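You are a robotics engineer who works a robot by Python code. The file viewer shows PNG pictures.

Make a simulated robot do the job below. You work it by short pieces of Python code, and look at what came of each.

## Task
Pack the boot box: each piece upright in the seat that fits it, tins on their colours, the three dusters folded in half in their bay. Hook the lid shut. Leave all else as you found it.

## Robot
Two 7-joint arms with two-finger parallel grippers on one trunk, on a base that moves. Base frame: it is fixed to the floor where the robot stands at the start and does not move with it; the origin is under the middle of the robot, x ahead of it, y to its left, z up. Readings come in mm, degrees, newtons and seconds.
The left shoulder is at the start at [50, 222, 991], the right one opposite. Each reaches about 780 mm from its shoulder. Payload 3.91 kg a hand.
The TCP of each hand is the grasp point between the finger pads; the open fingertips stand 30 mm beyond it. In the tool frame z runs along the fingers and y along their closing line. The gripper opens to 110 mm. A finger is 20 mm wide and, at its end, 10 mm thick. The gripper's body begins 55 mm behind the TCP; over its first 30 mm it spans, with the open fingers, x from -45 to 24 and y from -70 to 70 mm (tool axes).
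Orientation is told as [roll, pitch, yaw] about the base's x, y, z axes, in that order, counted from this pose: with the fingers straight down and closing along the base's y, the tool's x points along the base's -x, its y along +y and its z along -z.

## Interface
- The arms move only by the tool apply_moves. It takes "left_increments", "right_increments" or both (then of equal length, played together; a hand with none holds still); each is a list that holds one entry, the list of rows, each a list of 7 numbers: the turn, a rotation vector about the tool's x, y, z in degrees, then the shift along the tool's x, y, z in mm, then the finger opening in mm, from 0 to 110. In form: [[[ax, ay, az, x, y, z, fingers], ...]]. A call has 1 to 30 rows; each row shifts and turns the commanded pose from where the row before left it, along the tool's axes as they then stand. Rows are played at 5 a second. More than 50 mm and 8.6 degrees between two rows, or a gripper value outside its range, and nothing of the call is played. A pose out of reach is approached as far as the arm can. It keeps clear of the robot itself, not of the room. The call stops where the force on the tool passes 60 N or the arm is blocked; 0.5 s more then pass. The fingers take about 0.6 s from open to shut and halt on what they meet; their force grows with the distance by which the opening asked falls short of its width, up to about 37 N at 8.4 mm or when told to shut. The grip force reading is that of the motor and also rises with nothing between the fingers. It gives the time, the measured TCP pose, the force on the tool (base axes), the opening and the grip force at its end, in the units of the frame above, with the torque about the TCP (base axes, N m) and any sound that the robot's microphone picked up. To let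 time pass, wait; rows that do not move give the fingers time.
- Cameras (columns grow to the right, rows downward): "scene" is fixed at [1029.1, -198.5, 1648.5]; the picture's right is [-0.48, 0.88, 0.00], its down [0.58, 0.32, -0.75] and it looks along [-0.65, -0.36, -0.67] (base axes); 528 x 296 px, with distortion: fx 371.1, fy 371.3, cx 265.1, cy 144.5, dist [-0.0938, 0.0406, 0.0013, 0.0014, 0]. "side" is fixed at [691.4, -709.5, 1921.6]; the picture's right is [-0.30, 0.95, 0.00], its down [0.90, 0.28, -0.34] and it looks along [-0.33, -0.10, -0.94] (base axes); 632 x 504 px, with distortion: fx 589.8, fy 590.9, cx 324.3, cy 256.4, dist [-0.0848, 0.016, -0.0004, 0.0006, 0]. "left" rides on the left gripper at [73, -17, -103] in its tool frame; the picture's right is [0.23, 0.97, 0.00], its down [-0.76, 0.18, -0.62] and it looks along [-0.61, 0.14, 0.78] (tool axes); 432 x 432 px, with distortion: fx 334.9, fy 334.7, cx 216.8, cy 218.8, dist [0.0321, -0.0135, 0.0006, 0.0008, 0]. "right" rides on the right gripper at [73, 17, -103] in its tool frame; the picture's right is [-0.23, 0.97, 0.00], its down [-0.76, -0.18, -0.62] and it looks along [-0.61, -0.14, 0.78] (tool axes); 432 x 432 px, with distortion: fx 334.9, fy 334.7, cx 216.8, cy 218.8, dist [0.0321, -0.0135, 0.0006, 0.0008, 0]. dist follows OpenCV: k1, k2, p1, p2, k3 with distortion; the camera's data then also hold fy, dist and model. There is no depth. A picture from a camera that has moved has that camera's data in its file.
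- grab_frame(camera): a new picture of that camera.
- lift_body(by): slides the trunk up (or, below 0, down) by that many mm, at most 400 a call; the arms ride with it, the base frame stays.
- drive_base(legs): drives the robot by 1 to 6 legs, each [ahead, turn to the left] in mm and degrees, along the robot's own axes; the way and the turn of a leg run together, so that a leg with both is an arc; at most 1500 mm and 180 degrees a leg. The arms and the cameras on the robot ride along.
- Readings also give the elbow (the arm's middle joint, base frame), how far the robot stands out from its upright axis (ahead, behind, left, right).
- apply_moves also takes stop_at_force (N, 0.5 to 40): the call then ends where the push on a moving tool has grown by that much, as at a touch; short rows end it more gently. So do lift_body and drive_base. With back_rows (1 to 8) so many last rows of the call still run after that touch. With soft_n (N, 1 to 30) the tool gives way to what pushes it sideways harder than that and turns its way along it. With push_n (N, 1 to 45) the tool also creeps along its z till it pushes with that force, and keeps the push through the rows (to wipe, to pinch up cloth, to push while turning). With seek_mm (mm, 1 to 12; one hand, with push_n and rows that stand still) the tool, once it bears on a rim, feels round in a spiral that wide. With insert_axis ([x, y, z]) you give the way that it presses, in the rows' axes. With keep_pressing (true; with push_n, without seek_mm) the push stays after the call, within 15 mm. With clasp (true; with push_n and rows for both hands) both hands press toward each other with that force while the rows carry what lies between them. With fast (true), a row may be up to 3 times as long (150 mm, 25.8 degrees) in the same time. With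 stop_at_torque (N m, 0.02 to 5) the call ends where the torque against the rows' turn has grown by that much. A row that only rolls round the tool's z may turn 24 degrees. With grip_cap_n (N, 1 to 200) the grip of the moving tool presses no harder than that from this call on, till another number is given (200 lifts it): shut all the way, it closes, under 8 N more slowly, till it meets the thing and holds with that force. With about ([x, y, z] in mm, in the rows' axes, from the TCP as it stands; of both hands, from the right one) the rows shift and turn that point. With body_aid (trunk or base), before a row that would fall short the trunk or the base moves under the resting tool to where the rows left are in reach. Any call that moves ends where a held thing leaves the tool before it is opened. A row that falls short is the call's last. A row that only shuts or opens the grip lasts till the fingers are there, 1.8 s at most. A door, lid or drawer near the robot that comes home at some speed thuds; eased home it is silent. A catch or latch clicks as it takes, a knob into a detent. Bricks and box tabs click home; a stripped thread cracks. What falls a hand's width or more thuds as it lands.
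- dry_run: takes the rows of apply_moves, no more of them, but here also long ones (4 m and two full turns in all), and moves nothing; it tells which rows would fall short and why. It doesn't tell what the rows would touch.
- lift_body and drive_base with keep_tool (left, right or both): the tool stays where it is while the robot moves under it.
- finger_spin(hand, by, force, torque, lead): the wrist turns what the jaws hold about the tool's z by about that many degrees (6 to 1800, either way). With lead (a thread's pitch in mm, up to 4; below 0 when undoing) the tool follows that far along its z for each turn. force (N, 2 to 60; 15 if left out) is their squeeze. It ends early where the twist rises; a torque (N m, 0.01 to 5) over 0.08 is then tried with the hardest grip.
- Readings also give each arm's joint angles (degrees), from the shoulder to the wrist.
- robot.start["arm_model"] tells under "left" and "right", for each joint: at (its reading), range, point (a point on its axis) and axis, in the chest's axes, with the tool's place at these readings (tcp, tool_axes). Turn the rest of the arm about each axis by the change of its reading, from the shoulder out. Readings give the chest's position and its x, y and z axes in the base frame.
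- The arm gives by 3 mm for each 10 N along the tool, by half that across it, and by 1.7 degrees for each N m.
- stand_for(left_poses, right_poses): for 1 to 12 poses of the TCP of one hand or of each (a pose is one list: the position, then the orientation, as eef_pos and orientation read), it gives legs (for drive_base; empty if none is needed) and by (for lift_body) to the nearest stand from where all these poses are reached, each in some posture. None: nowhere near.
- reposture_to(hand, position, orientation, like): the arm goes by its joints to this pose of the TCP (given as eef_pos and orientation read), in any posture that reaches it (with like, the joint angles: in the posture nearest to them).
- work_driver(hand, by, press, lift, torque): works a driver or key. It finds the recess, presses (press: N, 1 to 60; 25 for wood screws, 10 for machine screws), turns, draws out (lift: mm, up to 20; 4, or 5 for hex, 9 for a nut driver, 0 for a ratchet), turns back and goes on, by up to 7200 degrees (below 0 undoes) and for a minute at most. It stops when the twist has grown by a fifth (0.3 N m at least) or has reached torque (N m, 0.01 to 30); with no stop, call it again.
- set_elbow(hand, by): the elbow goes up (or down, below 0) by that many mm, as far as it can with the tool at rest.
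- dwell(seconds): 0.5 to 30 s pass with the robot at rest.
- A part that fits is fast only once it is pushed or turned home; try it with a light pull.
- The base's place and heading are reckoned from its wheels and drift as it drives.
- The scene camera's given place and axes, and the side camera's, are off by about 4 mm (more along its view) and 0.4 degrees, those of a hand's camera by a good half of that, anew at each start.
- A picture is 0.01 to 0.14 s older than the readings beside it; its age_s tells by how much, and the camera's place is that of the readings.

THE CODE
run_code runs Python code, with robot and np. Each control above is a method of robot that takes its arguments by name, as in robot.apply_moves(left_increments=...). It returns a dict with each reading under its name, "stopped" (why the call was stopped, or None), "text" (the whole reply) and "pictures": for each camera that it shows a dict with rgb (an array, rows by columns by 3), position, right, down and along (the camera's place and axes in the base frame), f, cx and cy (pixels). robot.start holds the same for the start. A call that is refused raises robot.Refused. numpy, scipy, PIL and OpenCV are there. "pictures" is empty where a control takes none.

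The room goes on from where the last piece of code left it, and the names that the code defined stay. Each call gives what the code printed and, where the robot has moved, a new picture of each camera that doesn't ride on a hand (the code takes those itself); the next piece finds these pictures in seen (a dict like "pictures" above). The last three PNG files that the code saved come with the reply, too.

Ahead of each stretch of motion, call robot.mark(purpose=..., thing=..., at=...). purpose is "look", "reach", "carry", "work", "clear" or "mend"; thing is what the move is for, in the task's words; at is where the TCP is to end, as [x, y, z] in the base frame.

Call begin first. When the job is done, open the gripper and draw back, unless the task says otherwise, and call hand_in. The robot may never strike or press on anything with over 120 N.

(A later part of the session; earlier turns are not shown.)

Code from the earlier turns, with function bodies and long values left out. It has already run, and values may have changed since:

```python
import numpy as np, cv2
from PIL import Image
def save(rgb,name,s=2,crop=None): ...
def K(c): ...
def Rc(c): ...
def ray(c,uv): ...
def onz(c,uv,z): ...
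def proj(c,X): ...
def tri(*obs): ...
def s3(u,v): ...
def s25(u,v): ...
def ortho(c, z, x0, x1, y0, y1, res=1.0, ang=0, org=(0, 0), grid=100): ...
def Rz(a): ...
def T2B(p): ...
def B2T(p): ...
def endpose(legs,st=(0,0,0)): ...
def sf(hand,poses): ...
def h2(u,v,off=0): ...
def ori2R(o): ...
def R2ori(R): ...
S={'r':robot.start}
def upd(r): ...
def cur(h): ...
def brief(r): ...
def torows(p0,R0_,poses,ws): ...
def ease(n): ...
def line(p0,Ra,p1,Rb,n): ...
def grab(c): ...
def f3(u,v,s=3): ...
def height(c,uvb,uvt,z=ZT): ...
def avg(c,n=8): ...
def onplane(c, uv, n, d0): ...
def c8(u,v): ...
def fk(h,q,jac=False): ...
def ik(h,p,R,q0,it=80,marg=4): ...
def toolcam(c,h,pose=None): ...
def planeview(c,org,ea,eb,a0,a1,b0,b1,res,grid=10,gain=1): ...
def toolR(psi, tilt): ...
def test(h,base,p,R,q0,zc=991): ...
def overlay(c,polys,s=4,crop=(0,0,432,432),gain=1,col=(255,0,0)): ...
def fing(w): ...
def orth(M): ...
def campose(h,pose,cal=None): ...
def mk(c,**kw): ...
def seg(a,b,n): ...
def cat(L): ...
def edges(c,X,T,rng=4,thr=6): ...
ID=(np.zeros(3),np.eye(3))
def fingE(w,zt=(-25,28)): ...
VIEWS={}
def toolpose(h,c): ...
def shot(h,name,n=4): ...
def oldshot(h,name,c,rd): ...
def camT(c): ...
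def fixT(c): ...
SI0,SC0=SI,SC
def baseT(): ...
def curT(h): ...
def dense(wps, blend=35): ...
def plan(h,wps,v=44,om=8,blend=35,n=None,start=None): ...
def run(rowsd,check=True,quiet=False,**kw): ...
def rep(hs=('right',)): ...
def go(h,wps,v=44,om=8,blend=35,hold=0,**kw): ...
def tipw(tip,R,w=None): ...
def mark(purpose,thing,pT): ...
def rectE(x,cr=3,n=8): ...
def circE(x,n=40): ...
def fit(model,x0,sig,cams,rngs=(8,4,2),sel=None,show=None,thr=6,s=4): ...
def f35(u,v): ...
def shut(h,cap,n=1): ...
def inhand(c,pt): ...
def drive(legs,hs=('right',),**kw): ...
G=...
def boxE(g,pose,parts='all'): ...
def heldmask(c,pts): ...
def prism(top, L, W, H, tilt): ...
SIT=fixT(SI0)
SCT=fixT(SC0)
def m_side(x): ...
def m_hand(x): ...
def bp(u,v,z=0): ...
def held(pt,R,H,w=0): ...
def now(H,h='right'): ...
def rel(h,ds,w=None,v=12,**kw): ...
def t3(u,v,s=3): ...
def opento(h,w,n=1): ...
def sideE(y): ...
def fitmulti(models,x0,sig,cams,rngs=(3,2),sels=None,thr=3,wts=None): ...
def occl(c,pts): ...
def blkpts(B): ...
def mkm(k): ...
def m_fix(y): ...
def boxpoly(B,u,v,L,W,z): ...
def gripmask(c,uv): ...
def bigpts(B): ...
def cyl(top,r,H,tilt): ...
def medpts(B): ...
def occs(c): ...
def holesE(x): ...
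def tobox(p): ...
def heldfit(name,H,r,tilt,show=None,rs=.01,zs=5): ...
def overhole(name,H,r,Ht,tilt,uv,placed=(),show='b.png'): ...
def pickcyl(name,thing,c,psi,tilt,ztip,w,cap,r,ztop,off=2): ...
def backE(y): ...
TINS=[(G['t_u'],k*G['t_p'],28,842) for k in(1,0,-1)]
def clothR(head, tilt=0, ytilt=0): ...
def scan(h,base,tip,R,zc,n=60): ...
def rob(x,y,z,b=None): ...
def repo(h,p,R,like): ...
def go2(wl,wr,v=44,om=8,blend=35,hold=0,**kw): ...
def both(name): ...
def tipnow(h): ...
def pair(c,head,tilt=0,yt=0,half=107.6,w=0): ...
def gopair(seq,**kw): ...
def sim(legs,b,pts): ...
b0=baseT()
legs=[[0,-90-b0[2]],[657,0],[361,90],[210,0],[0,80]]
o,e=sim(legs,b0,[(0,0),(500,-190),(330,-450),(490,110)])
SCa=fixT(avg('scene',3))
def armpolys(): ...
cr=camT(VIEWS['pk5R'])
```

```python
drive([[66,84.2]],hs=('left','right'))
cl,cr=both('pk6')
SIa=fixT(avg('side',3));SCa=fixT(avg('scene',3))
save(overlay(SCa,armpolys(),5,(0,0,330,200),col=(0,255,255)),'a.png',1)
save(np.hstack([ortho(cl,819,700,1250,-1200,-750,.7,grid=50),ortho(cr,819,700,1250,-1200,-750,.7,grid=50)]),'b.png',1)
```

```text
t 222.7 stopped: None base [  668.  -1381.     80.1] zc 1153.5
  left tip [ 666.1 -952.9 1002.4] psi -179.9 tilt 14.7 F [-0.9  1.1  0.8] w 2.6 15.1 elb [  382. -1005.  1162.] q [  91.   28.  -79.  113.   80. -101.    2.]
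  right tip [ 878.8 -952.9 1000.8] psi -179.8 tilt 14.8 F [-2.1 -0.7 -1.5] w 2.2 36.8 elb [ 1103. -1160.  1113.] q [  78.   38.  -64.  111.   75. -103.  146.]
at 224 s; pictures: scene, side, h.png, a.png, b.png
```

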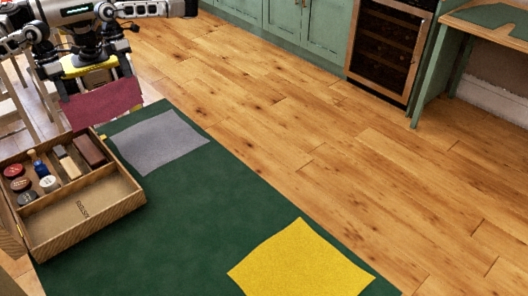

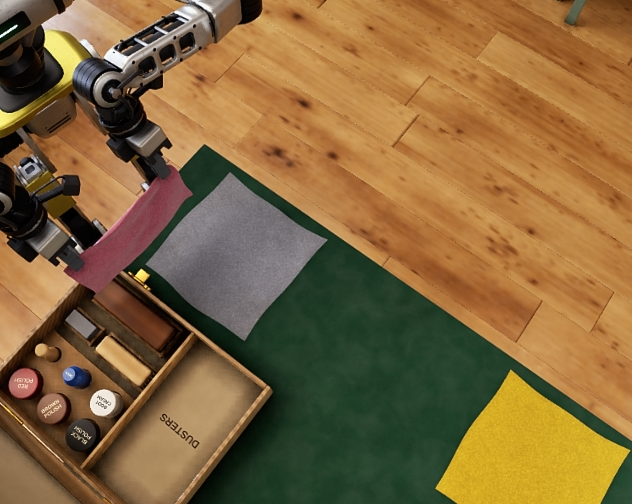

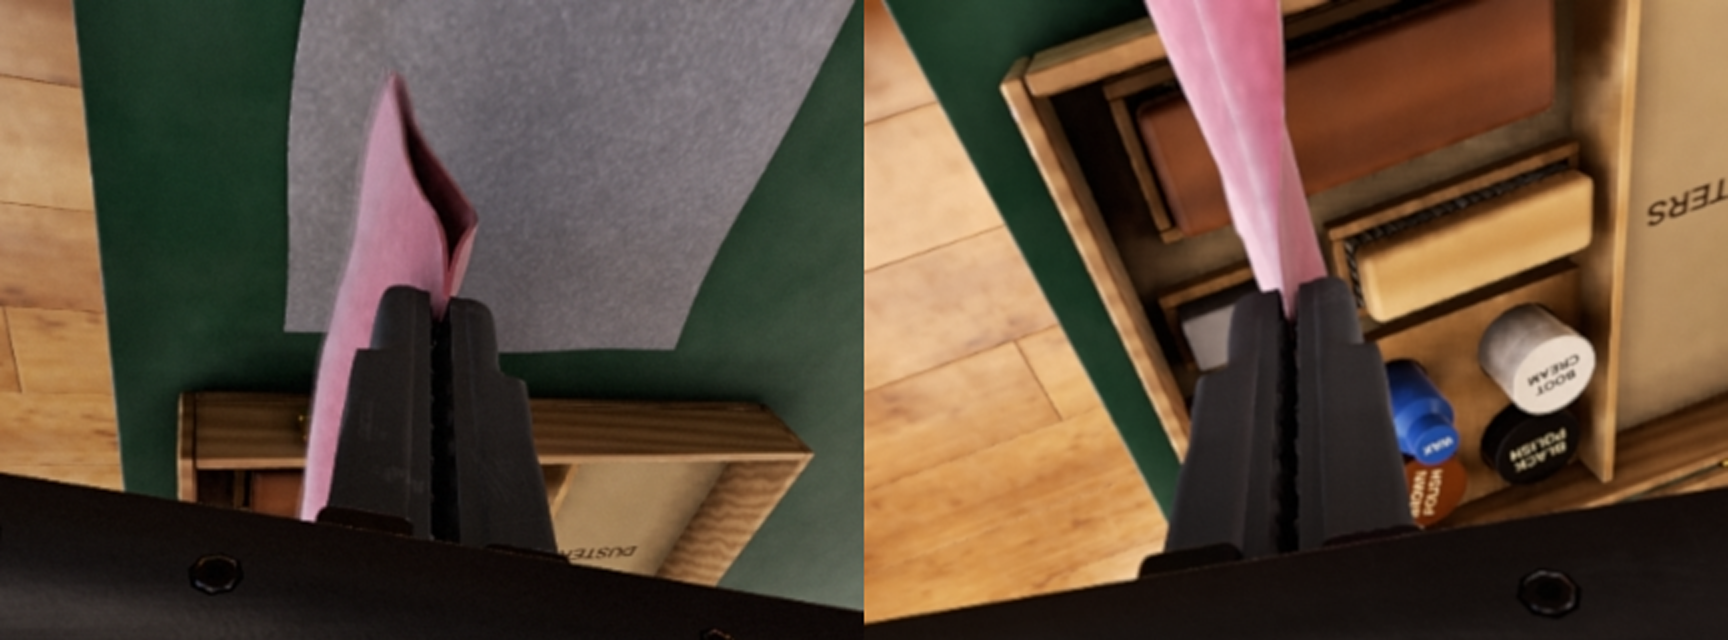

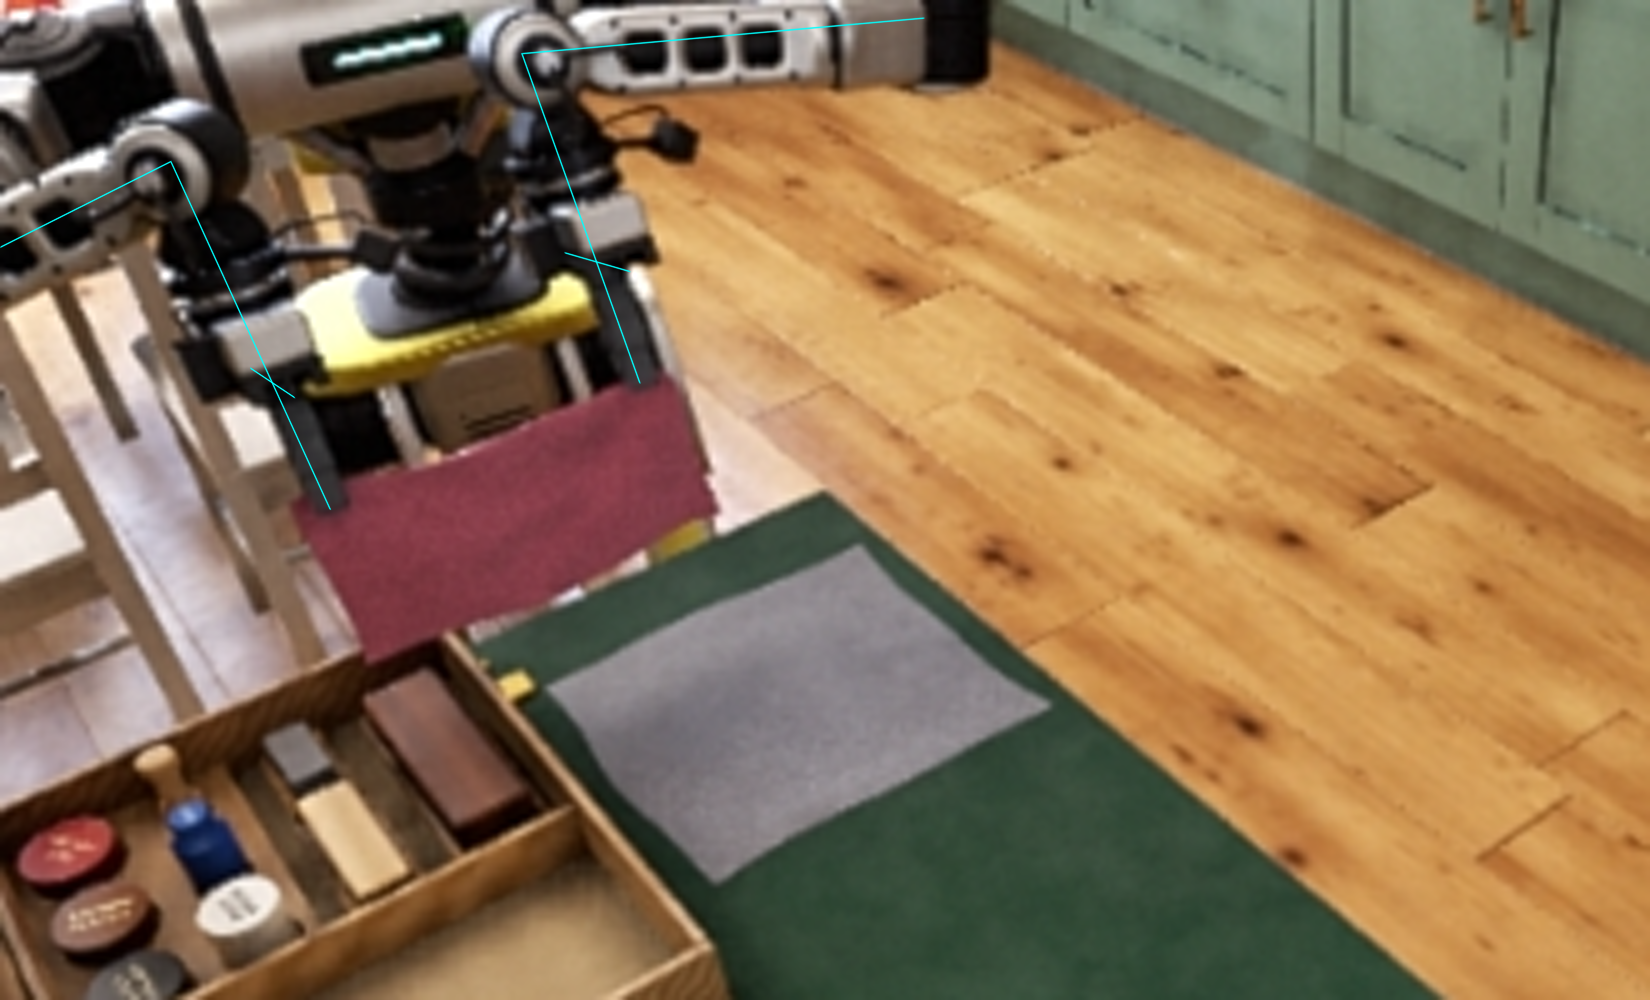

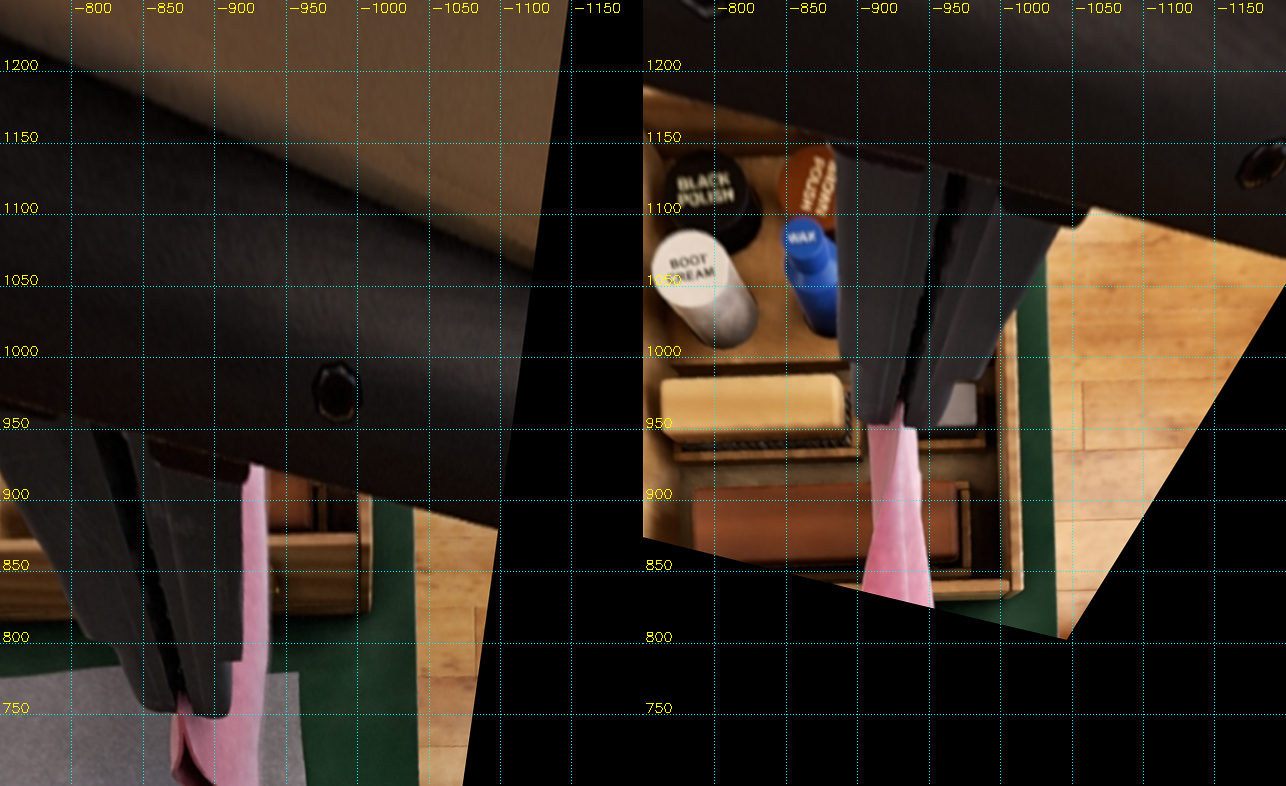

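```python
G.update(dv=119.7,dt=5.5,zd=848,wb=162.5,zw=857,wt=7.5)
def colmask(c,kind):
    gripmask(c,np.zeros((1,2)));hsv=cv2.cvtColor(c['rgb'],cv2.COLOR_RGB2HSV)
    if kind=='pink': m=((hsv[...,0]>150)&(hsv[...,0]<178)&(hsv[...,2]>60)).astype('u1');c['mask']=c['mask']|cv2.dilate(m,np.ones((7,7),'u1'))
def occall(c):
    occs(c)
    for (a,b,rr,zt) in TINS+[(G['r_u'],G['t_p'],23.2,862),(G['r_u'],0,17.7,880),(G['r_u'],-G['t_p'],13,878)]: occl(c,[bp(a+(rr-2)*np.cos(t),b+(rr-2)*np.sin(t),z) for t in np.arange(20)*np.pi/10 for z in(823,zt)])
def m_box(x): return boxE(G,x)
BOX=np.array([985,-880,1.2]);colmask(cr,'pink');occall(cr)
x=fit(m_box,[*BOX,0],[10,10,2,1],[cr],rngs=(6,4,3,2),show='b.png',thr=4);BOX=x[:3].copy()
print('table edge',onz(cr,h2(890,5,864),799),onz(cr,h2(1172,505,864),799))
print(bp(-153,122.5),bp(155,122.5),bp(-153,292),bp(155,292),'lid corner',bp(170,-124))
```

```text
fit [990.65, -882.53, 1.63, -3.59] med px 0.43 n 143
table edge [  805.5 -1043.3   799. ] [ 1075.6 -1028.5   799. ]
[ 834.2 -764.4    0. ] [1142.1 -755.7    0. ] [ 829.4 -595.     0. ] [1137.3 -586.2    0. ] lid corner [ 1164.1 -1001.6     0. ]
at 224 s; pictures: b.png
```

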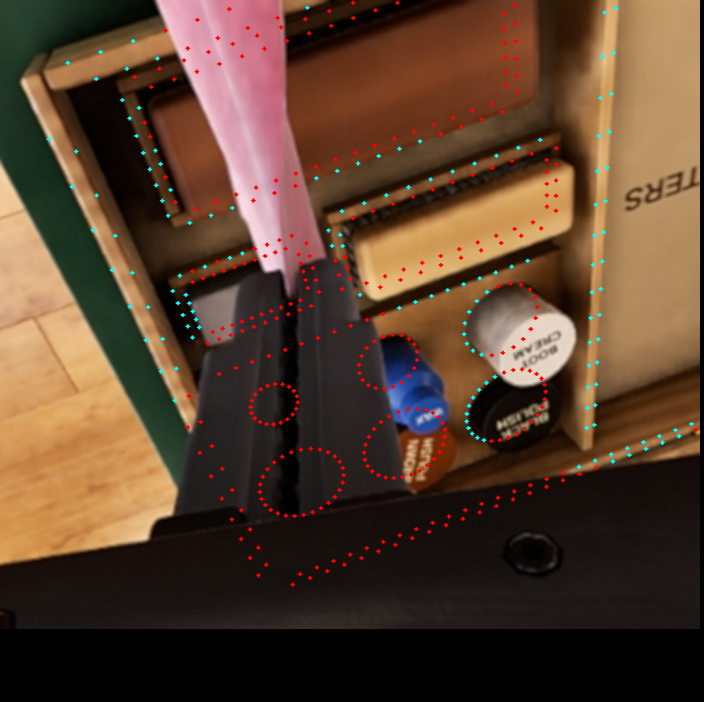

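```python
BOX=np.array([989,-882.5,1.6]);b0=baseT();leg=[[100,-6.5]];b1=np.array(endpose(leg,b0));print(b1)
def viaBase(p,head,b1,b0):
    q=Rz(-b1[2])@(np.array(p)-[b1[0],b1[1],0]);return rob(*q,b=b0),head-b1[2]+b0[2]
HALF=106
c1_,h1=viaBase(bp(1,250,1000),90+BOX[2],b1,b0);print(c1_,h1)
cn=(tipnow('left')+tipnow('right'))/2
mark('carry','pink duster',bp(1,230,1020))
gopair([(cn*.75+c1_*.25+[0,0,22],92,25,0,HALF),(c1_+[0,0,12],h1,45,0,HALF)],v=35,om=6,blend=60)
print(S['r']['stands out'])
cl,cr=both('pk7')
```

```text
[  690.7 -1283.7    73.6]
[ 884.7 -701.  1000. ] 98.1
t 226.3 stopped: None base [  667.8 -1381.1    80.1] zc 1153.8
  left tip [ 779.8 -716.6 1012.1] psi -172.0 tilt 45.0 F [-0.6  0.2  2.9] w 2.6 14.8 elb [  548. -1009.  1163.] q [ 92.  -4. -90.  51.  48. -79. -13.]
  right tip [ 990.2 -685.9 1012.8] psi -171.9 tilt 45.0 F [-1.6 -2.1 -1.6] w 2.2 37.0 elb [ 1051. -1120.  1110.] q [ 79.  25. -59.  52.  63. -58.  94.]
[750.0, 290.0, 290.0, 400.0]
at 227 s; pictures: scene, side, h.png
```

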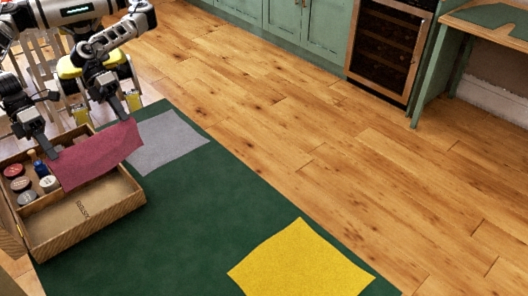

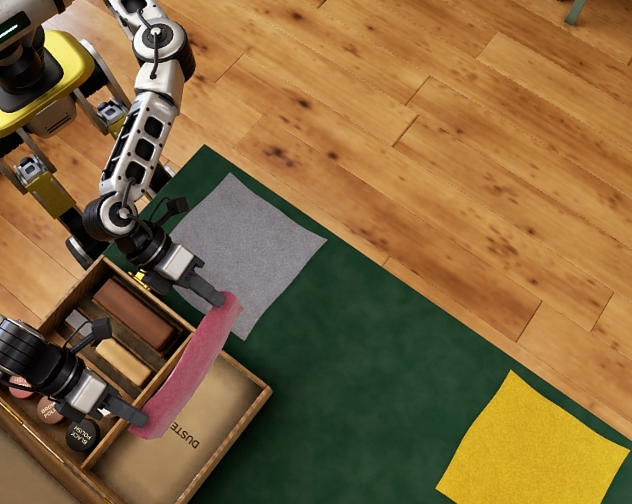

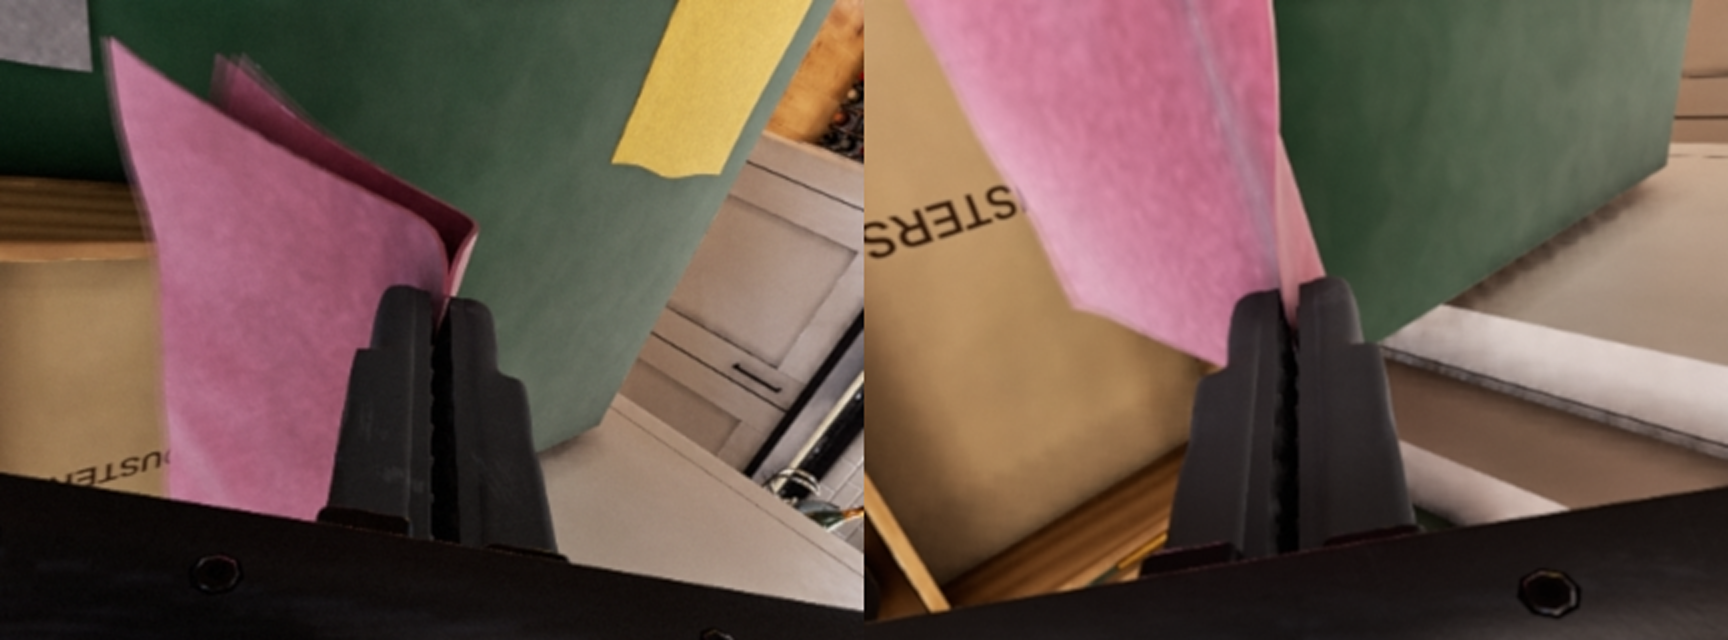

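```python
def hang(name,uv,xoff):
    c=VIEWS[name];t=mk(c,**campose(c['h'],ID));o,d=ray(t,uv);q=o+d*(xoff-o[0])/d[0];p,R=c['pose'];w=R@(q-[0,0,30]);hd=np.degrees(np.arctan2(R[1,0],R[0,0]))-90;return Rz(-hd)@w
for xo in(20,26,32): print(xo,hang('pk7L',h2(108,37),xo),hang('pk7L',h2(228,57),xo),hang('pk7R',h2(1075,305,864),-xo))
drive(leg,hs=('left','right'))
cl,cr=both('pk8')
SIa=fixT(avg('side',3));SCa=fixT(avg('scene',3))
save(np.hstack([ortho(cl,807,750,1200,-850,-500,.6,grid=50),ortho(cr,807,750,1200,-850,-500,.6,grid=50)]),'b.png',1)
save(overlay(SCa,armpolys(),7,(0,60,200,260),col=(0,255,255)),'a.png',1)
```

```text
20 [  -2.1   19.8 -143.5] [  30.2   19.8 -131.2] [   1.5  -19.9 -121.3]
26 [ -13.8   25.8 -118. ] [  14.9   25.8 -107. ] [   7.1  -25.9 -136.5]
32 [-25.5  31.8 -92.4] [ -0.4  31.9 -82.9] [  12.6  -31.9 -151.8]
t 231.9 stopped: stopped in leg 1: the robot was blocked (the scanner: something stands in the base's way); the commanded pose is now the measured one base [  684.  -1306.     75.2] zc 1153.8
  left tip [ 852.9 -653.8 1012.2] psi -176.9 tilt 45.0 F [-0.   1.   1.7] w 2.6 15.0 elb [ 597. -926. 1163.] q [ 92.  -4. -90.  51.  48. -79. -13.]
  right tip [1064.9 -641.6 1012.5] psi -176.9 tilt 44.9 F [-2.  -0.8 -2.4] w 2.2 37.1 elb [ 1089. -1079.  1110.] q [ 79.  25. -60.  52.  63. -58.  94.]
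  > stops so far: 1
  > stopped in leg 1: the robot was blocked (the scanner: something stands in the base's way); the commanded pose is now the measured one
at 232 s; pictures: scene, side, h.png, b.png, a.png
```

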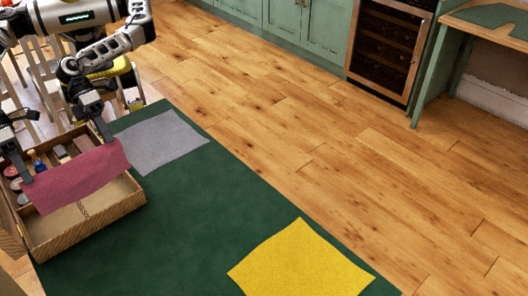

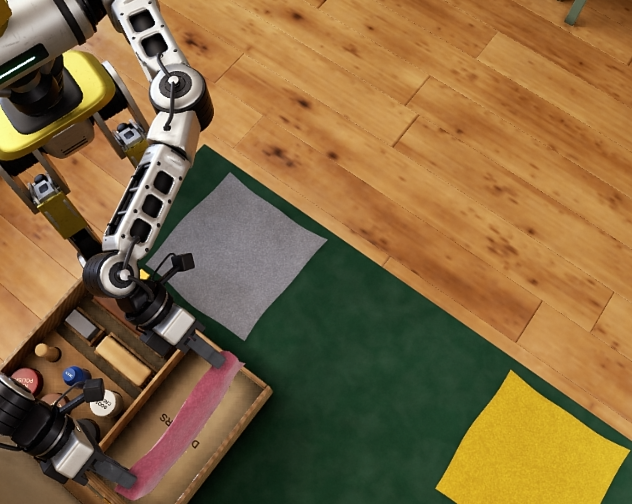

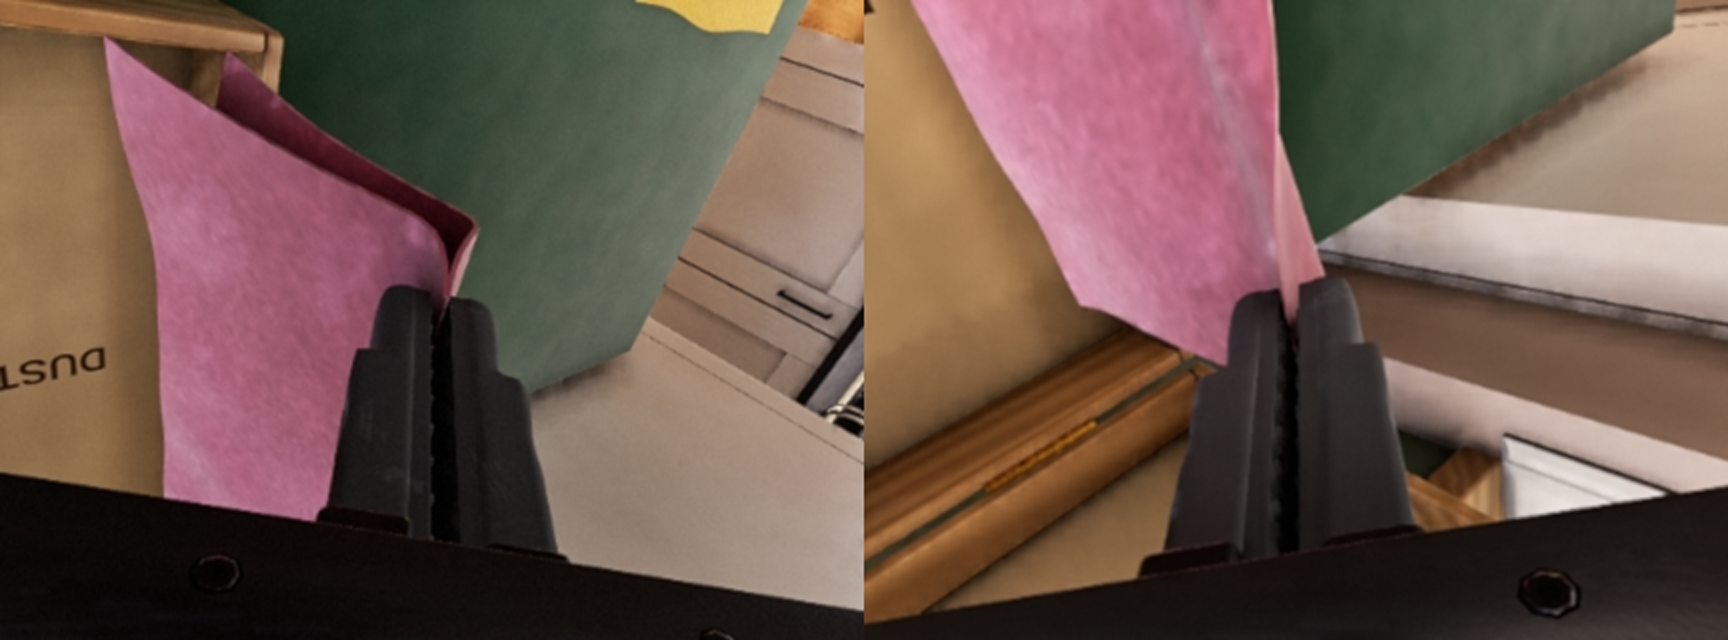

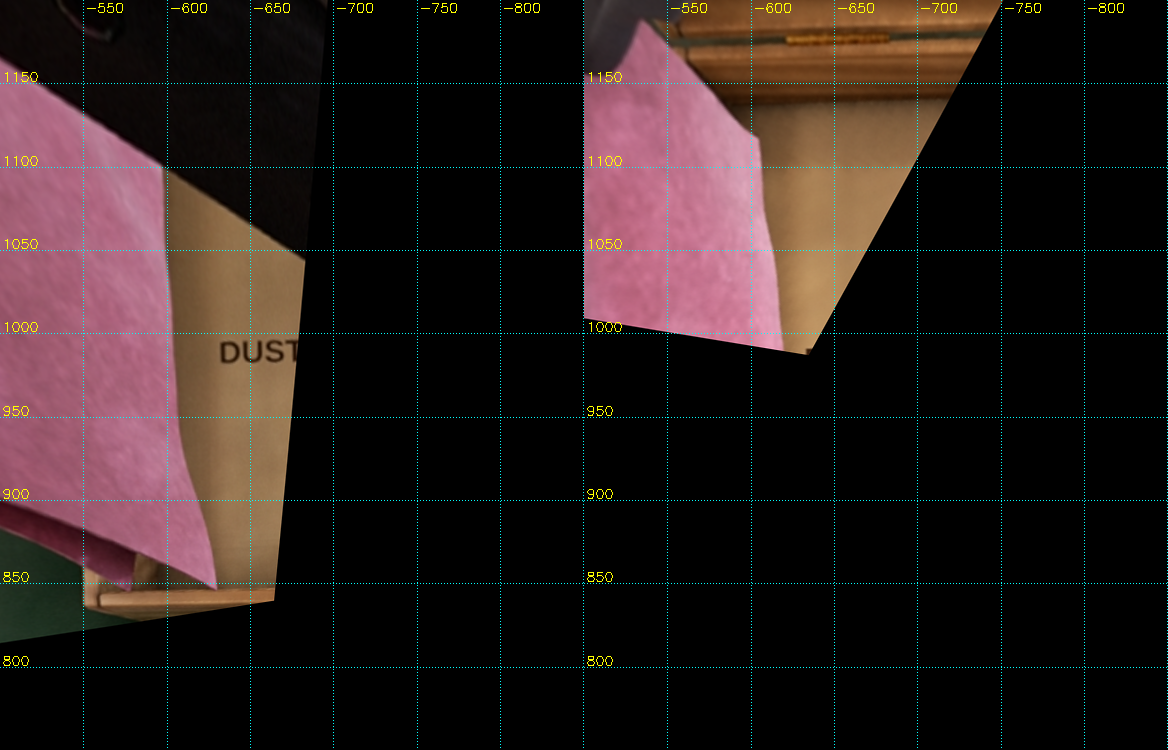

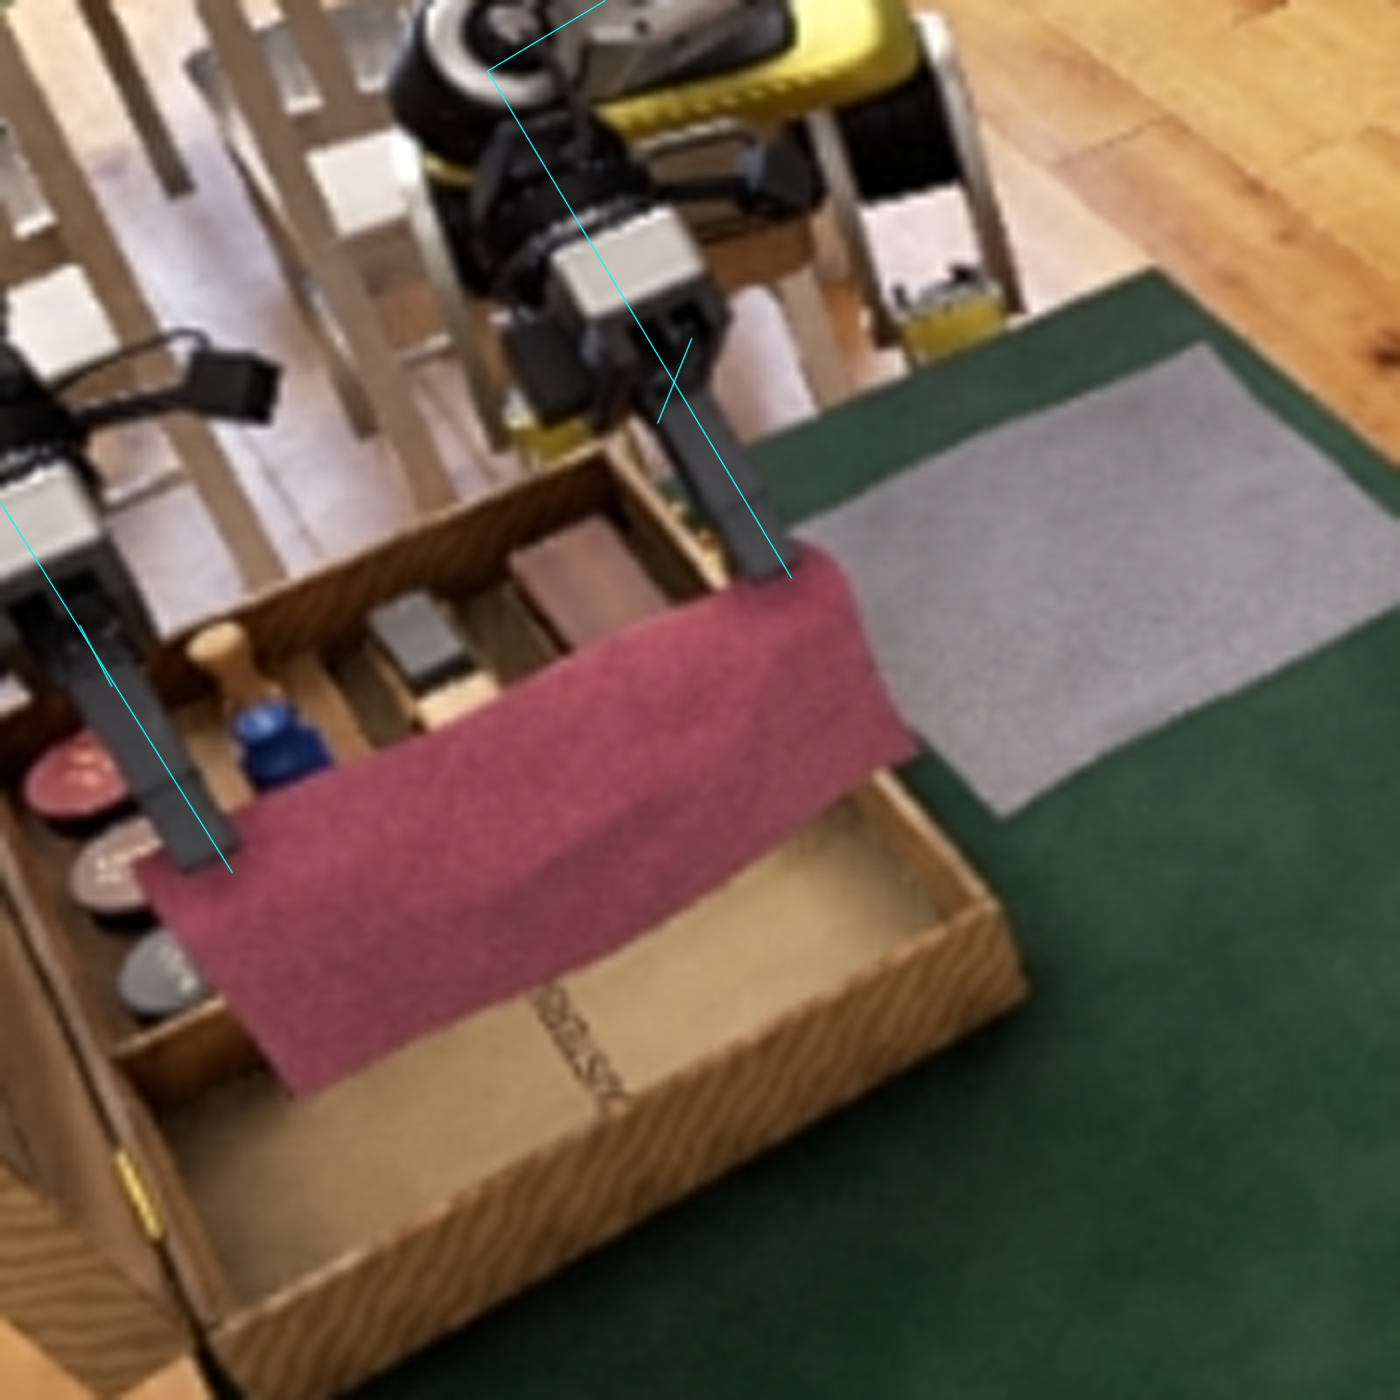

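```python
import inspect
rep(['left','right'])
cl,cr=both('pinkhold2')
```

```text
t 231.9 stopped: stopped in leg 1: the robot was blocked (the scanner: something stands in the base's way); the commanded pose is now the measured one base [  684.  -1306.     75.2] zc 1153.8
  left tip [ 852.9 -653.8 1012.2] psi -176.9 tilt 45.0 F [-0.   1.   1.7] w 2.6 15.0 elb [ 597. -926. 1163.] q [ 92.  -4. -90.  51.  48. -79. -13.]
  right tip [1064.9 -641.6 1012.5] psi -176.9 tilt 44.9 F [-2.  -0.8 -2.4] w 2.2 37.1 elb [ 1089. -1079.  1110.] q [ 79.  25. -60.  52.  63. -58.  94.]
  > stops so far: 1
  > stopped in leg 1: the robot was blocked (the scanner: something stands in the base's way); the commanded pose is now the measured one
at 232 s; pictures: h.png
```

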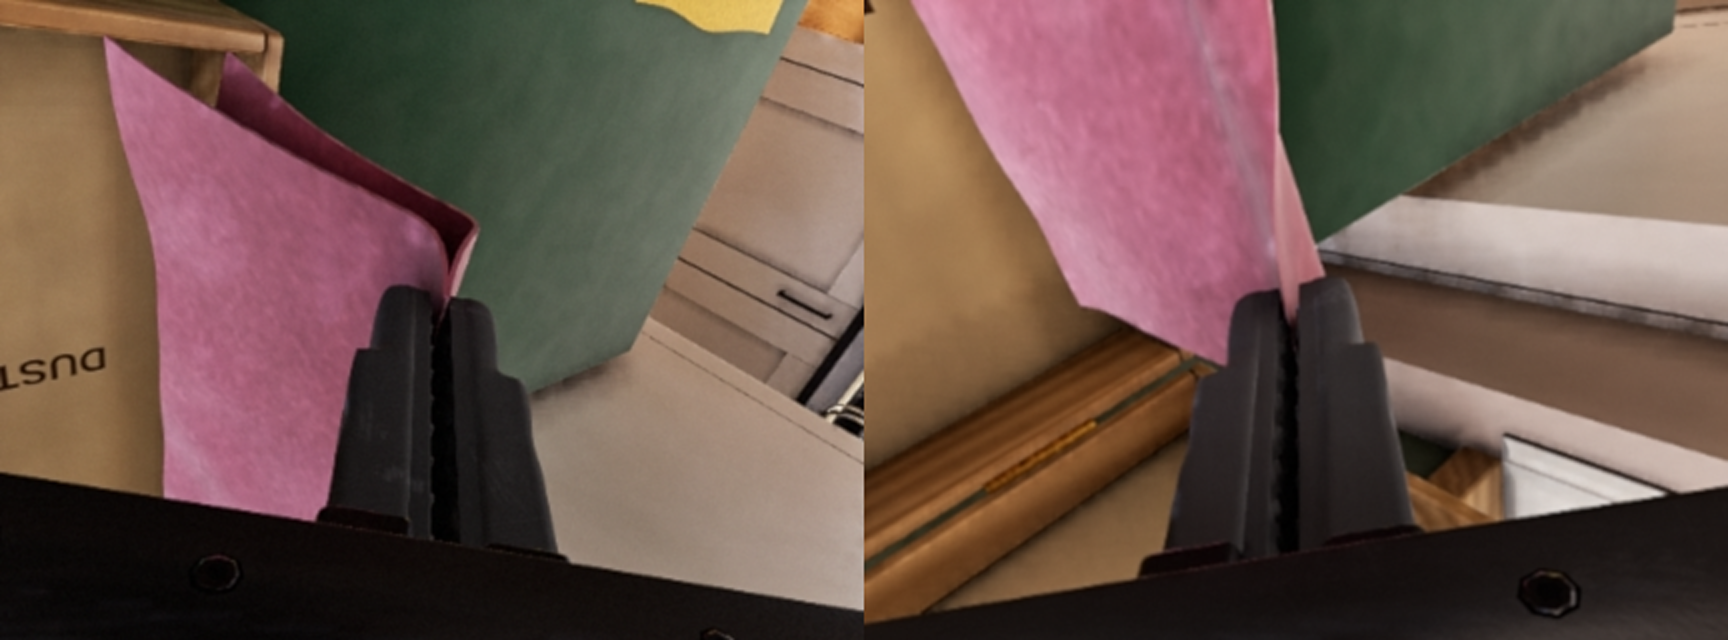

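```python
print(G)
a=robot.grab_frame(camera='side')['pictures']['side'];save(a['rgb'],'side.png',2)
a=robot.grab_frame(camera='scene')['pictures']['scene'];save(a['rgb'],'scene.png',2)
```

```text
{'t_u': np.float64(114.65629592436444), 't_p': np.float64(75.66747346001667), 't_r': np.float64(29.670332415667673), 'r_u': np.float64(44.03280345348827), 'r1': np.float64(24.75585273202382), 'r2': np.float64(19.288687003551235), 'r3': np.float64(14.905470488992943), 'zb': 818.5, 'zf': np.float64(818.420099411386), 'bf': np.float64(9.67051323738963), 'b_u': np.float64(-111.529667184359), 'b_v': np.float64(-0.8965920315687929), 'b_L': np.float64(185.2575216305544), 'b_W': np.float64(66.50539253523506), 'm_u': np.float64(-32.65829487802094), 'm_v': np.float64(47.67572684629755), 'm_L': np.float64(130.78864349751365), 'm_W': np.float64(50.06364927099584), 's_u': np.float64(-32.97578263732977), 's_v': np.float64(-68.37002668477616), 's_L': np.float64(74.89216217500388), 's_W': np.float64(42.752501297524454), 'ft': np.float64(5.568761088552077), 'zw': 857, 'wf': np.float64(-160.15023065410983), 'wb': 162.5, 'wr': np.float64(-123.86697780899168), 'wl': np.float64(299.3527576888381), 'wt': 7.5, 'dv': 119.7, 'dt': 5.5, 'zd': 848}
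at 232 s; pictures: side.png, scene.png
```

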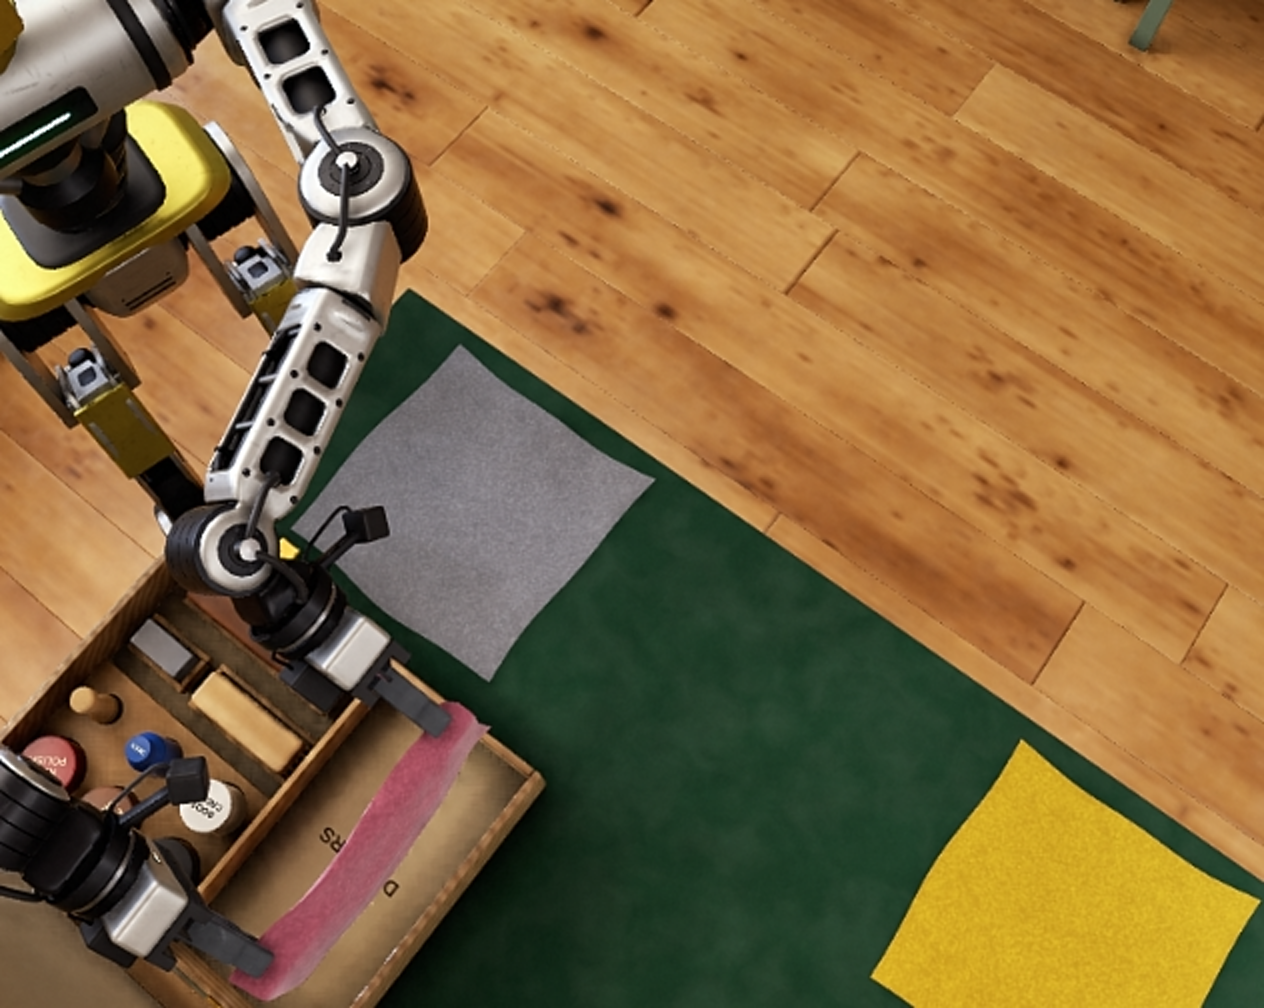

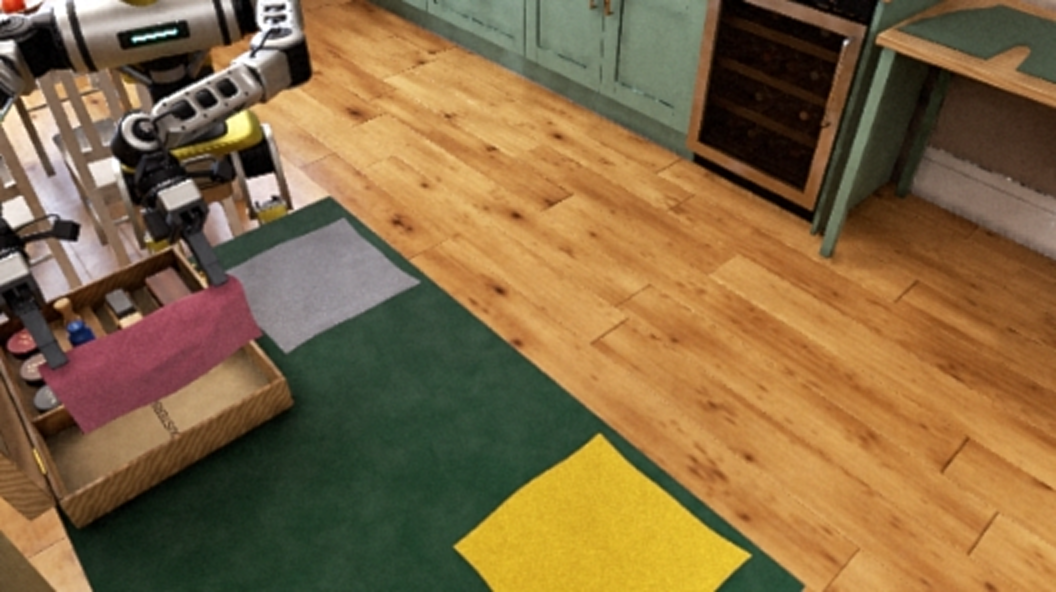

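```python
def boxpolys():
    P=[]
    rect=lambda u0,u1,v0,v1,z:[bp(u0+(u1-u0)*t,v0,z) for t in np.linspace(0,1,12)]+[bp(u1,v0+(v1-v0)*t,z) for t in np.linspace(0,1,12)]+[bp(u1+(u0-u1)*t,v1,z) for t in np.linspace(0,1,12)]+[bp(u0,v1+(v0-v1)*t,z) for t in np.linspace(0,1,12)]
    P.append(rect(-152.7,155,122.5,292,858));P.append(rect(-160.2,162.5,115,299.4,858));P.append(rect(-152.7,155,122.5,292,808))
    return [np.array(p) for p in P]
def vis(c,polys):
    out=[]
    for pl in polys:
        C=(pl-np.array(c['position']))@Rc(c).T;ok=(C[:,2]>20)&((C[:,0]**2+C[:,1]**2)<1.3*C[:,2]**2)
        cur=[]
        for p,k in zip(pl,ok):
            if k: cur.append(p)
            else:
                if len(cur)>1: out.append(np.array(cur))
                cur=[]
        if len(cur)>1: out.append(np.array(cur))
    return out
def showbox(cl,cr,name='h.png'):
    Image.fromarray(np.hstack([overlay(c,vis(c,boxpolys()),2,(0,0,432,320),col=(0,255,255)) for c in(cl,cr)])).save(name)
showbox(cl,cr)
def dry2(seq,v=25,om=6):
    ps=[pair(*s) for s in seq];wl=[p[0] for p in ps];wr=[p[1] for p in ps]
    n=max(len(plan('left',wl,v,om,15)[0]),len(plan('right',wr,v,om,15)[0]))
    L=plan('left',wl,v,om,15,n)[0];Rr=plan('right',wr,v,om,15,n)[0]
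    print(n,robot.dry_run(left_increments=[L],right_increments=[Rr])['text'][:900])
hd=90+BOX[2]
dry2([(bp(0,262,990),hd,45,0,HALF),(bp(0,264,925),hd,45,0,HALF),(bp(0,163,830),hd,30,0,HALF)])
```

```text
12 every row is in reach
at 232 s; pictures: scene, side, h.png
```

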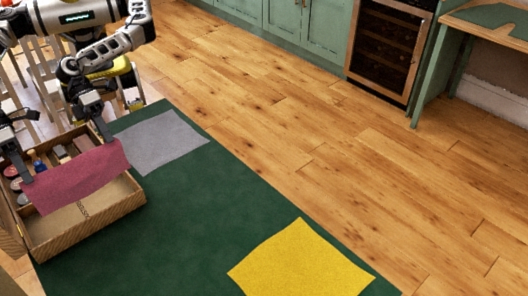

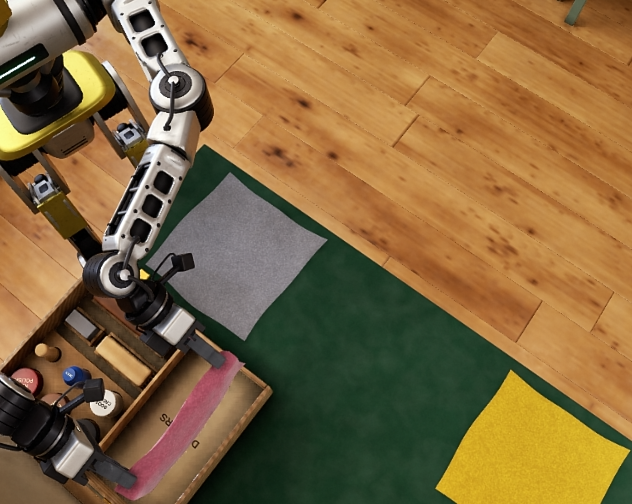

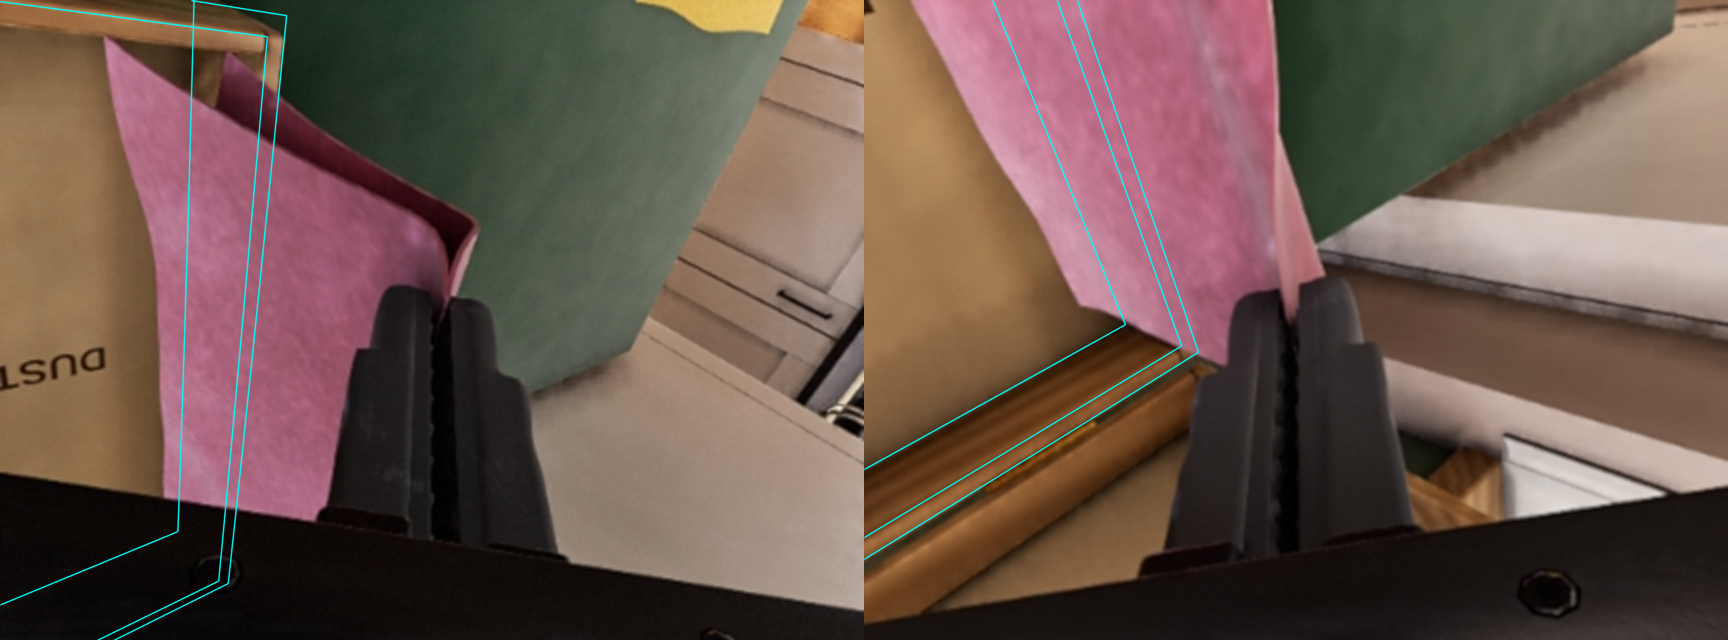

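```python
mark('carry','pink duster',bp(0,150,855))
hd=90+BOX[2]
r=gopair([(bp(-1,258,995),hd,45,0,HALF),(bp(-1,264,945),hd,45,0,HALF)],v=20,om=6,blend=20)
cl,cr=both('pinklay1');showbox(cl,cr)
```

```text
t 233.6 stopped: None base [  683.8 -1305.9    75.2] zc 1153.8
  left tip [ 874.  -621.5  944.5] psi -178.2 tilt 44.8 F [1.  0.9 2.2] w 2.6 14.7 elb [ 659. -963. 1125.] q [ 84. -18. -90.  21.  46. -63. -23.]
  right tip [1086.4 -614.9  944.7] psi -178.4 tilt 44.9 F [-1.4 -1.2 -0.6] w 2.2 37.5 elb [ 1049. -1056.  1097.] q [ 77.  16. -57.  30.  65. -48.  81.]
  > stops so far: 1
at 234 s; pictures: scene, side, h.png
```

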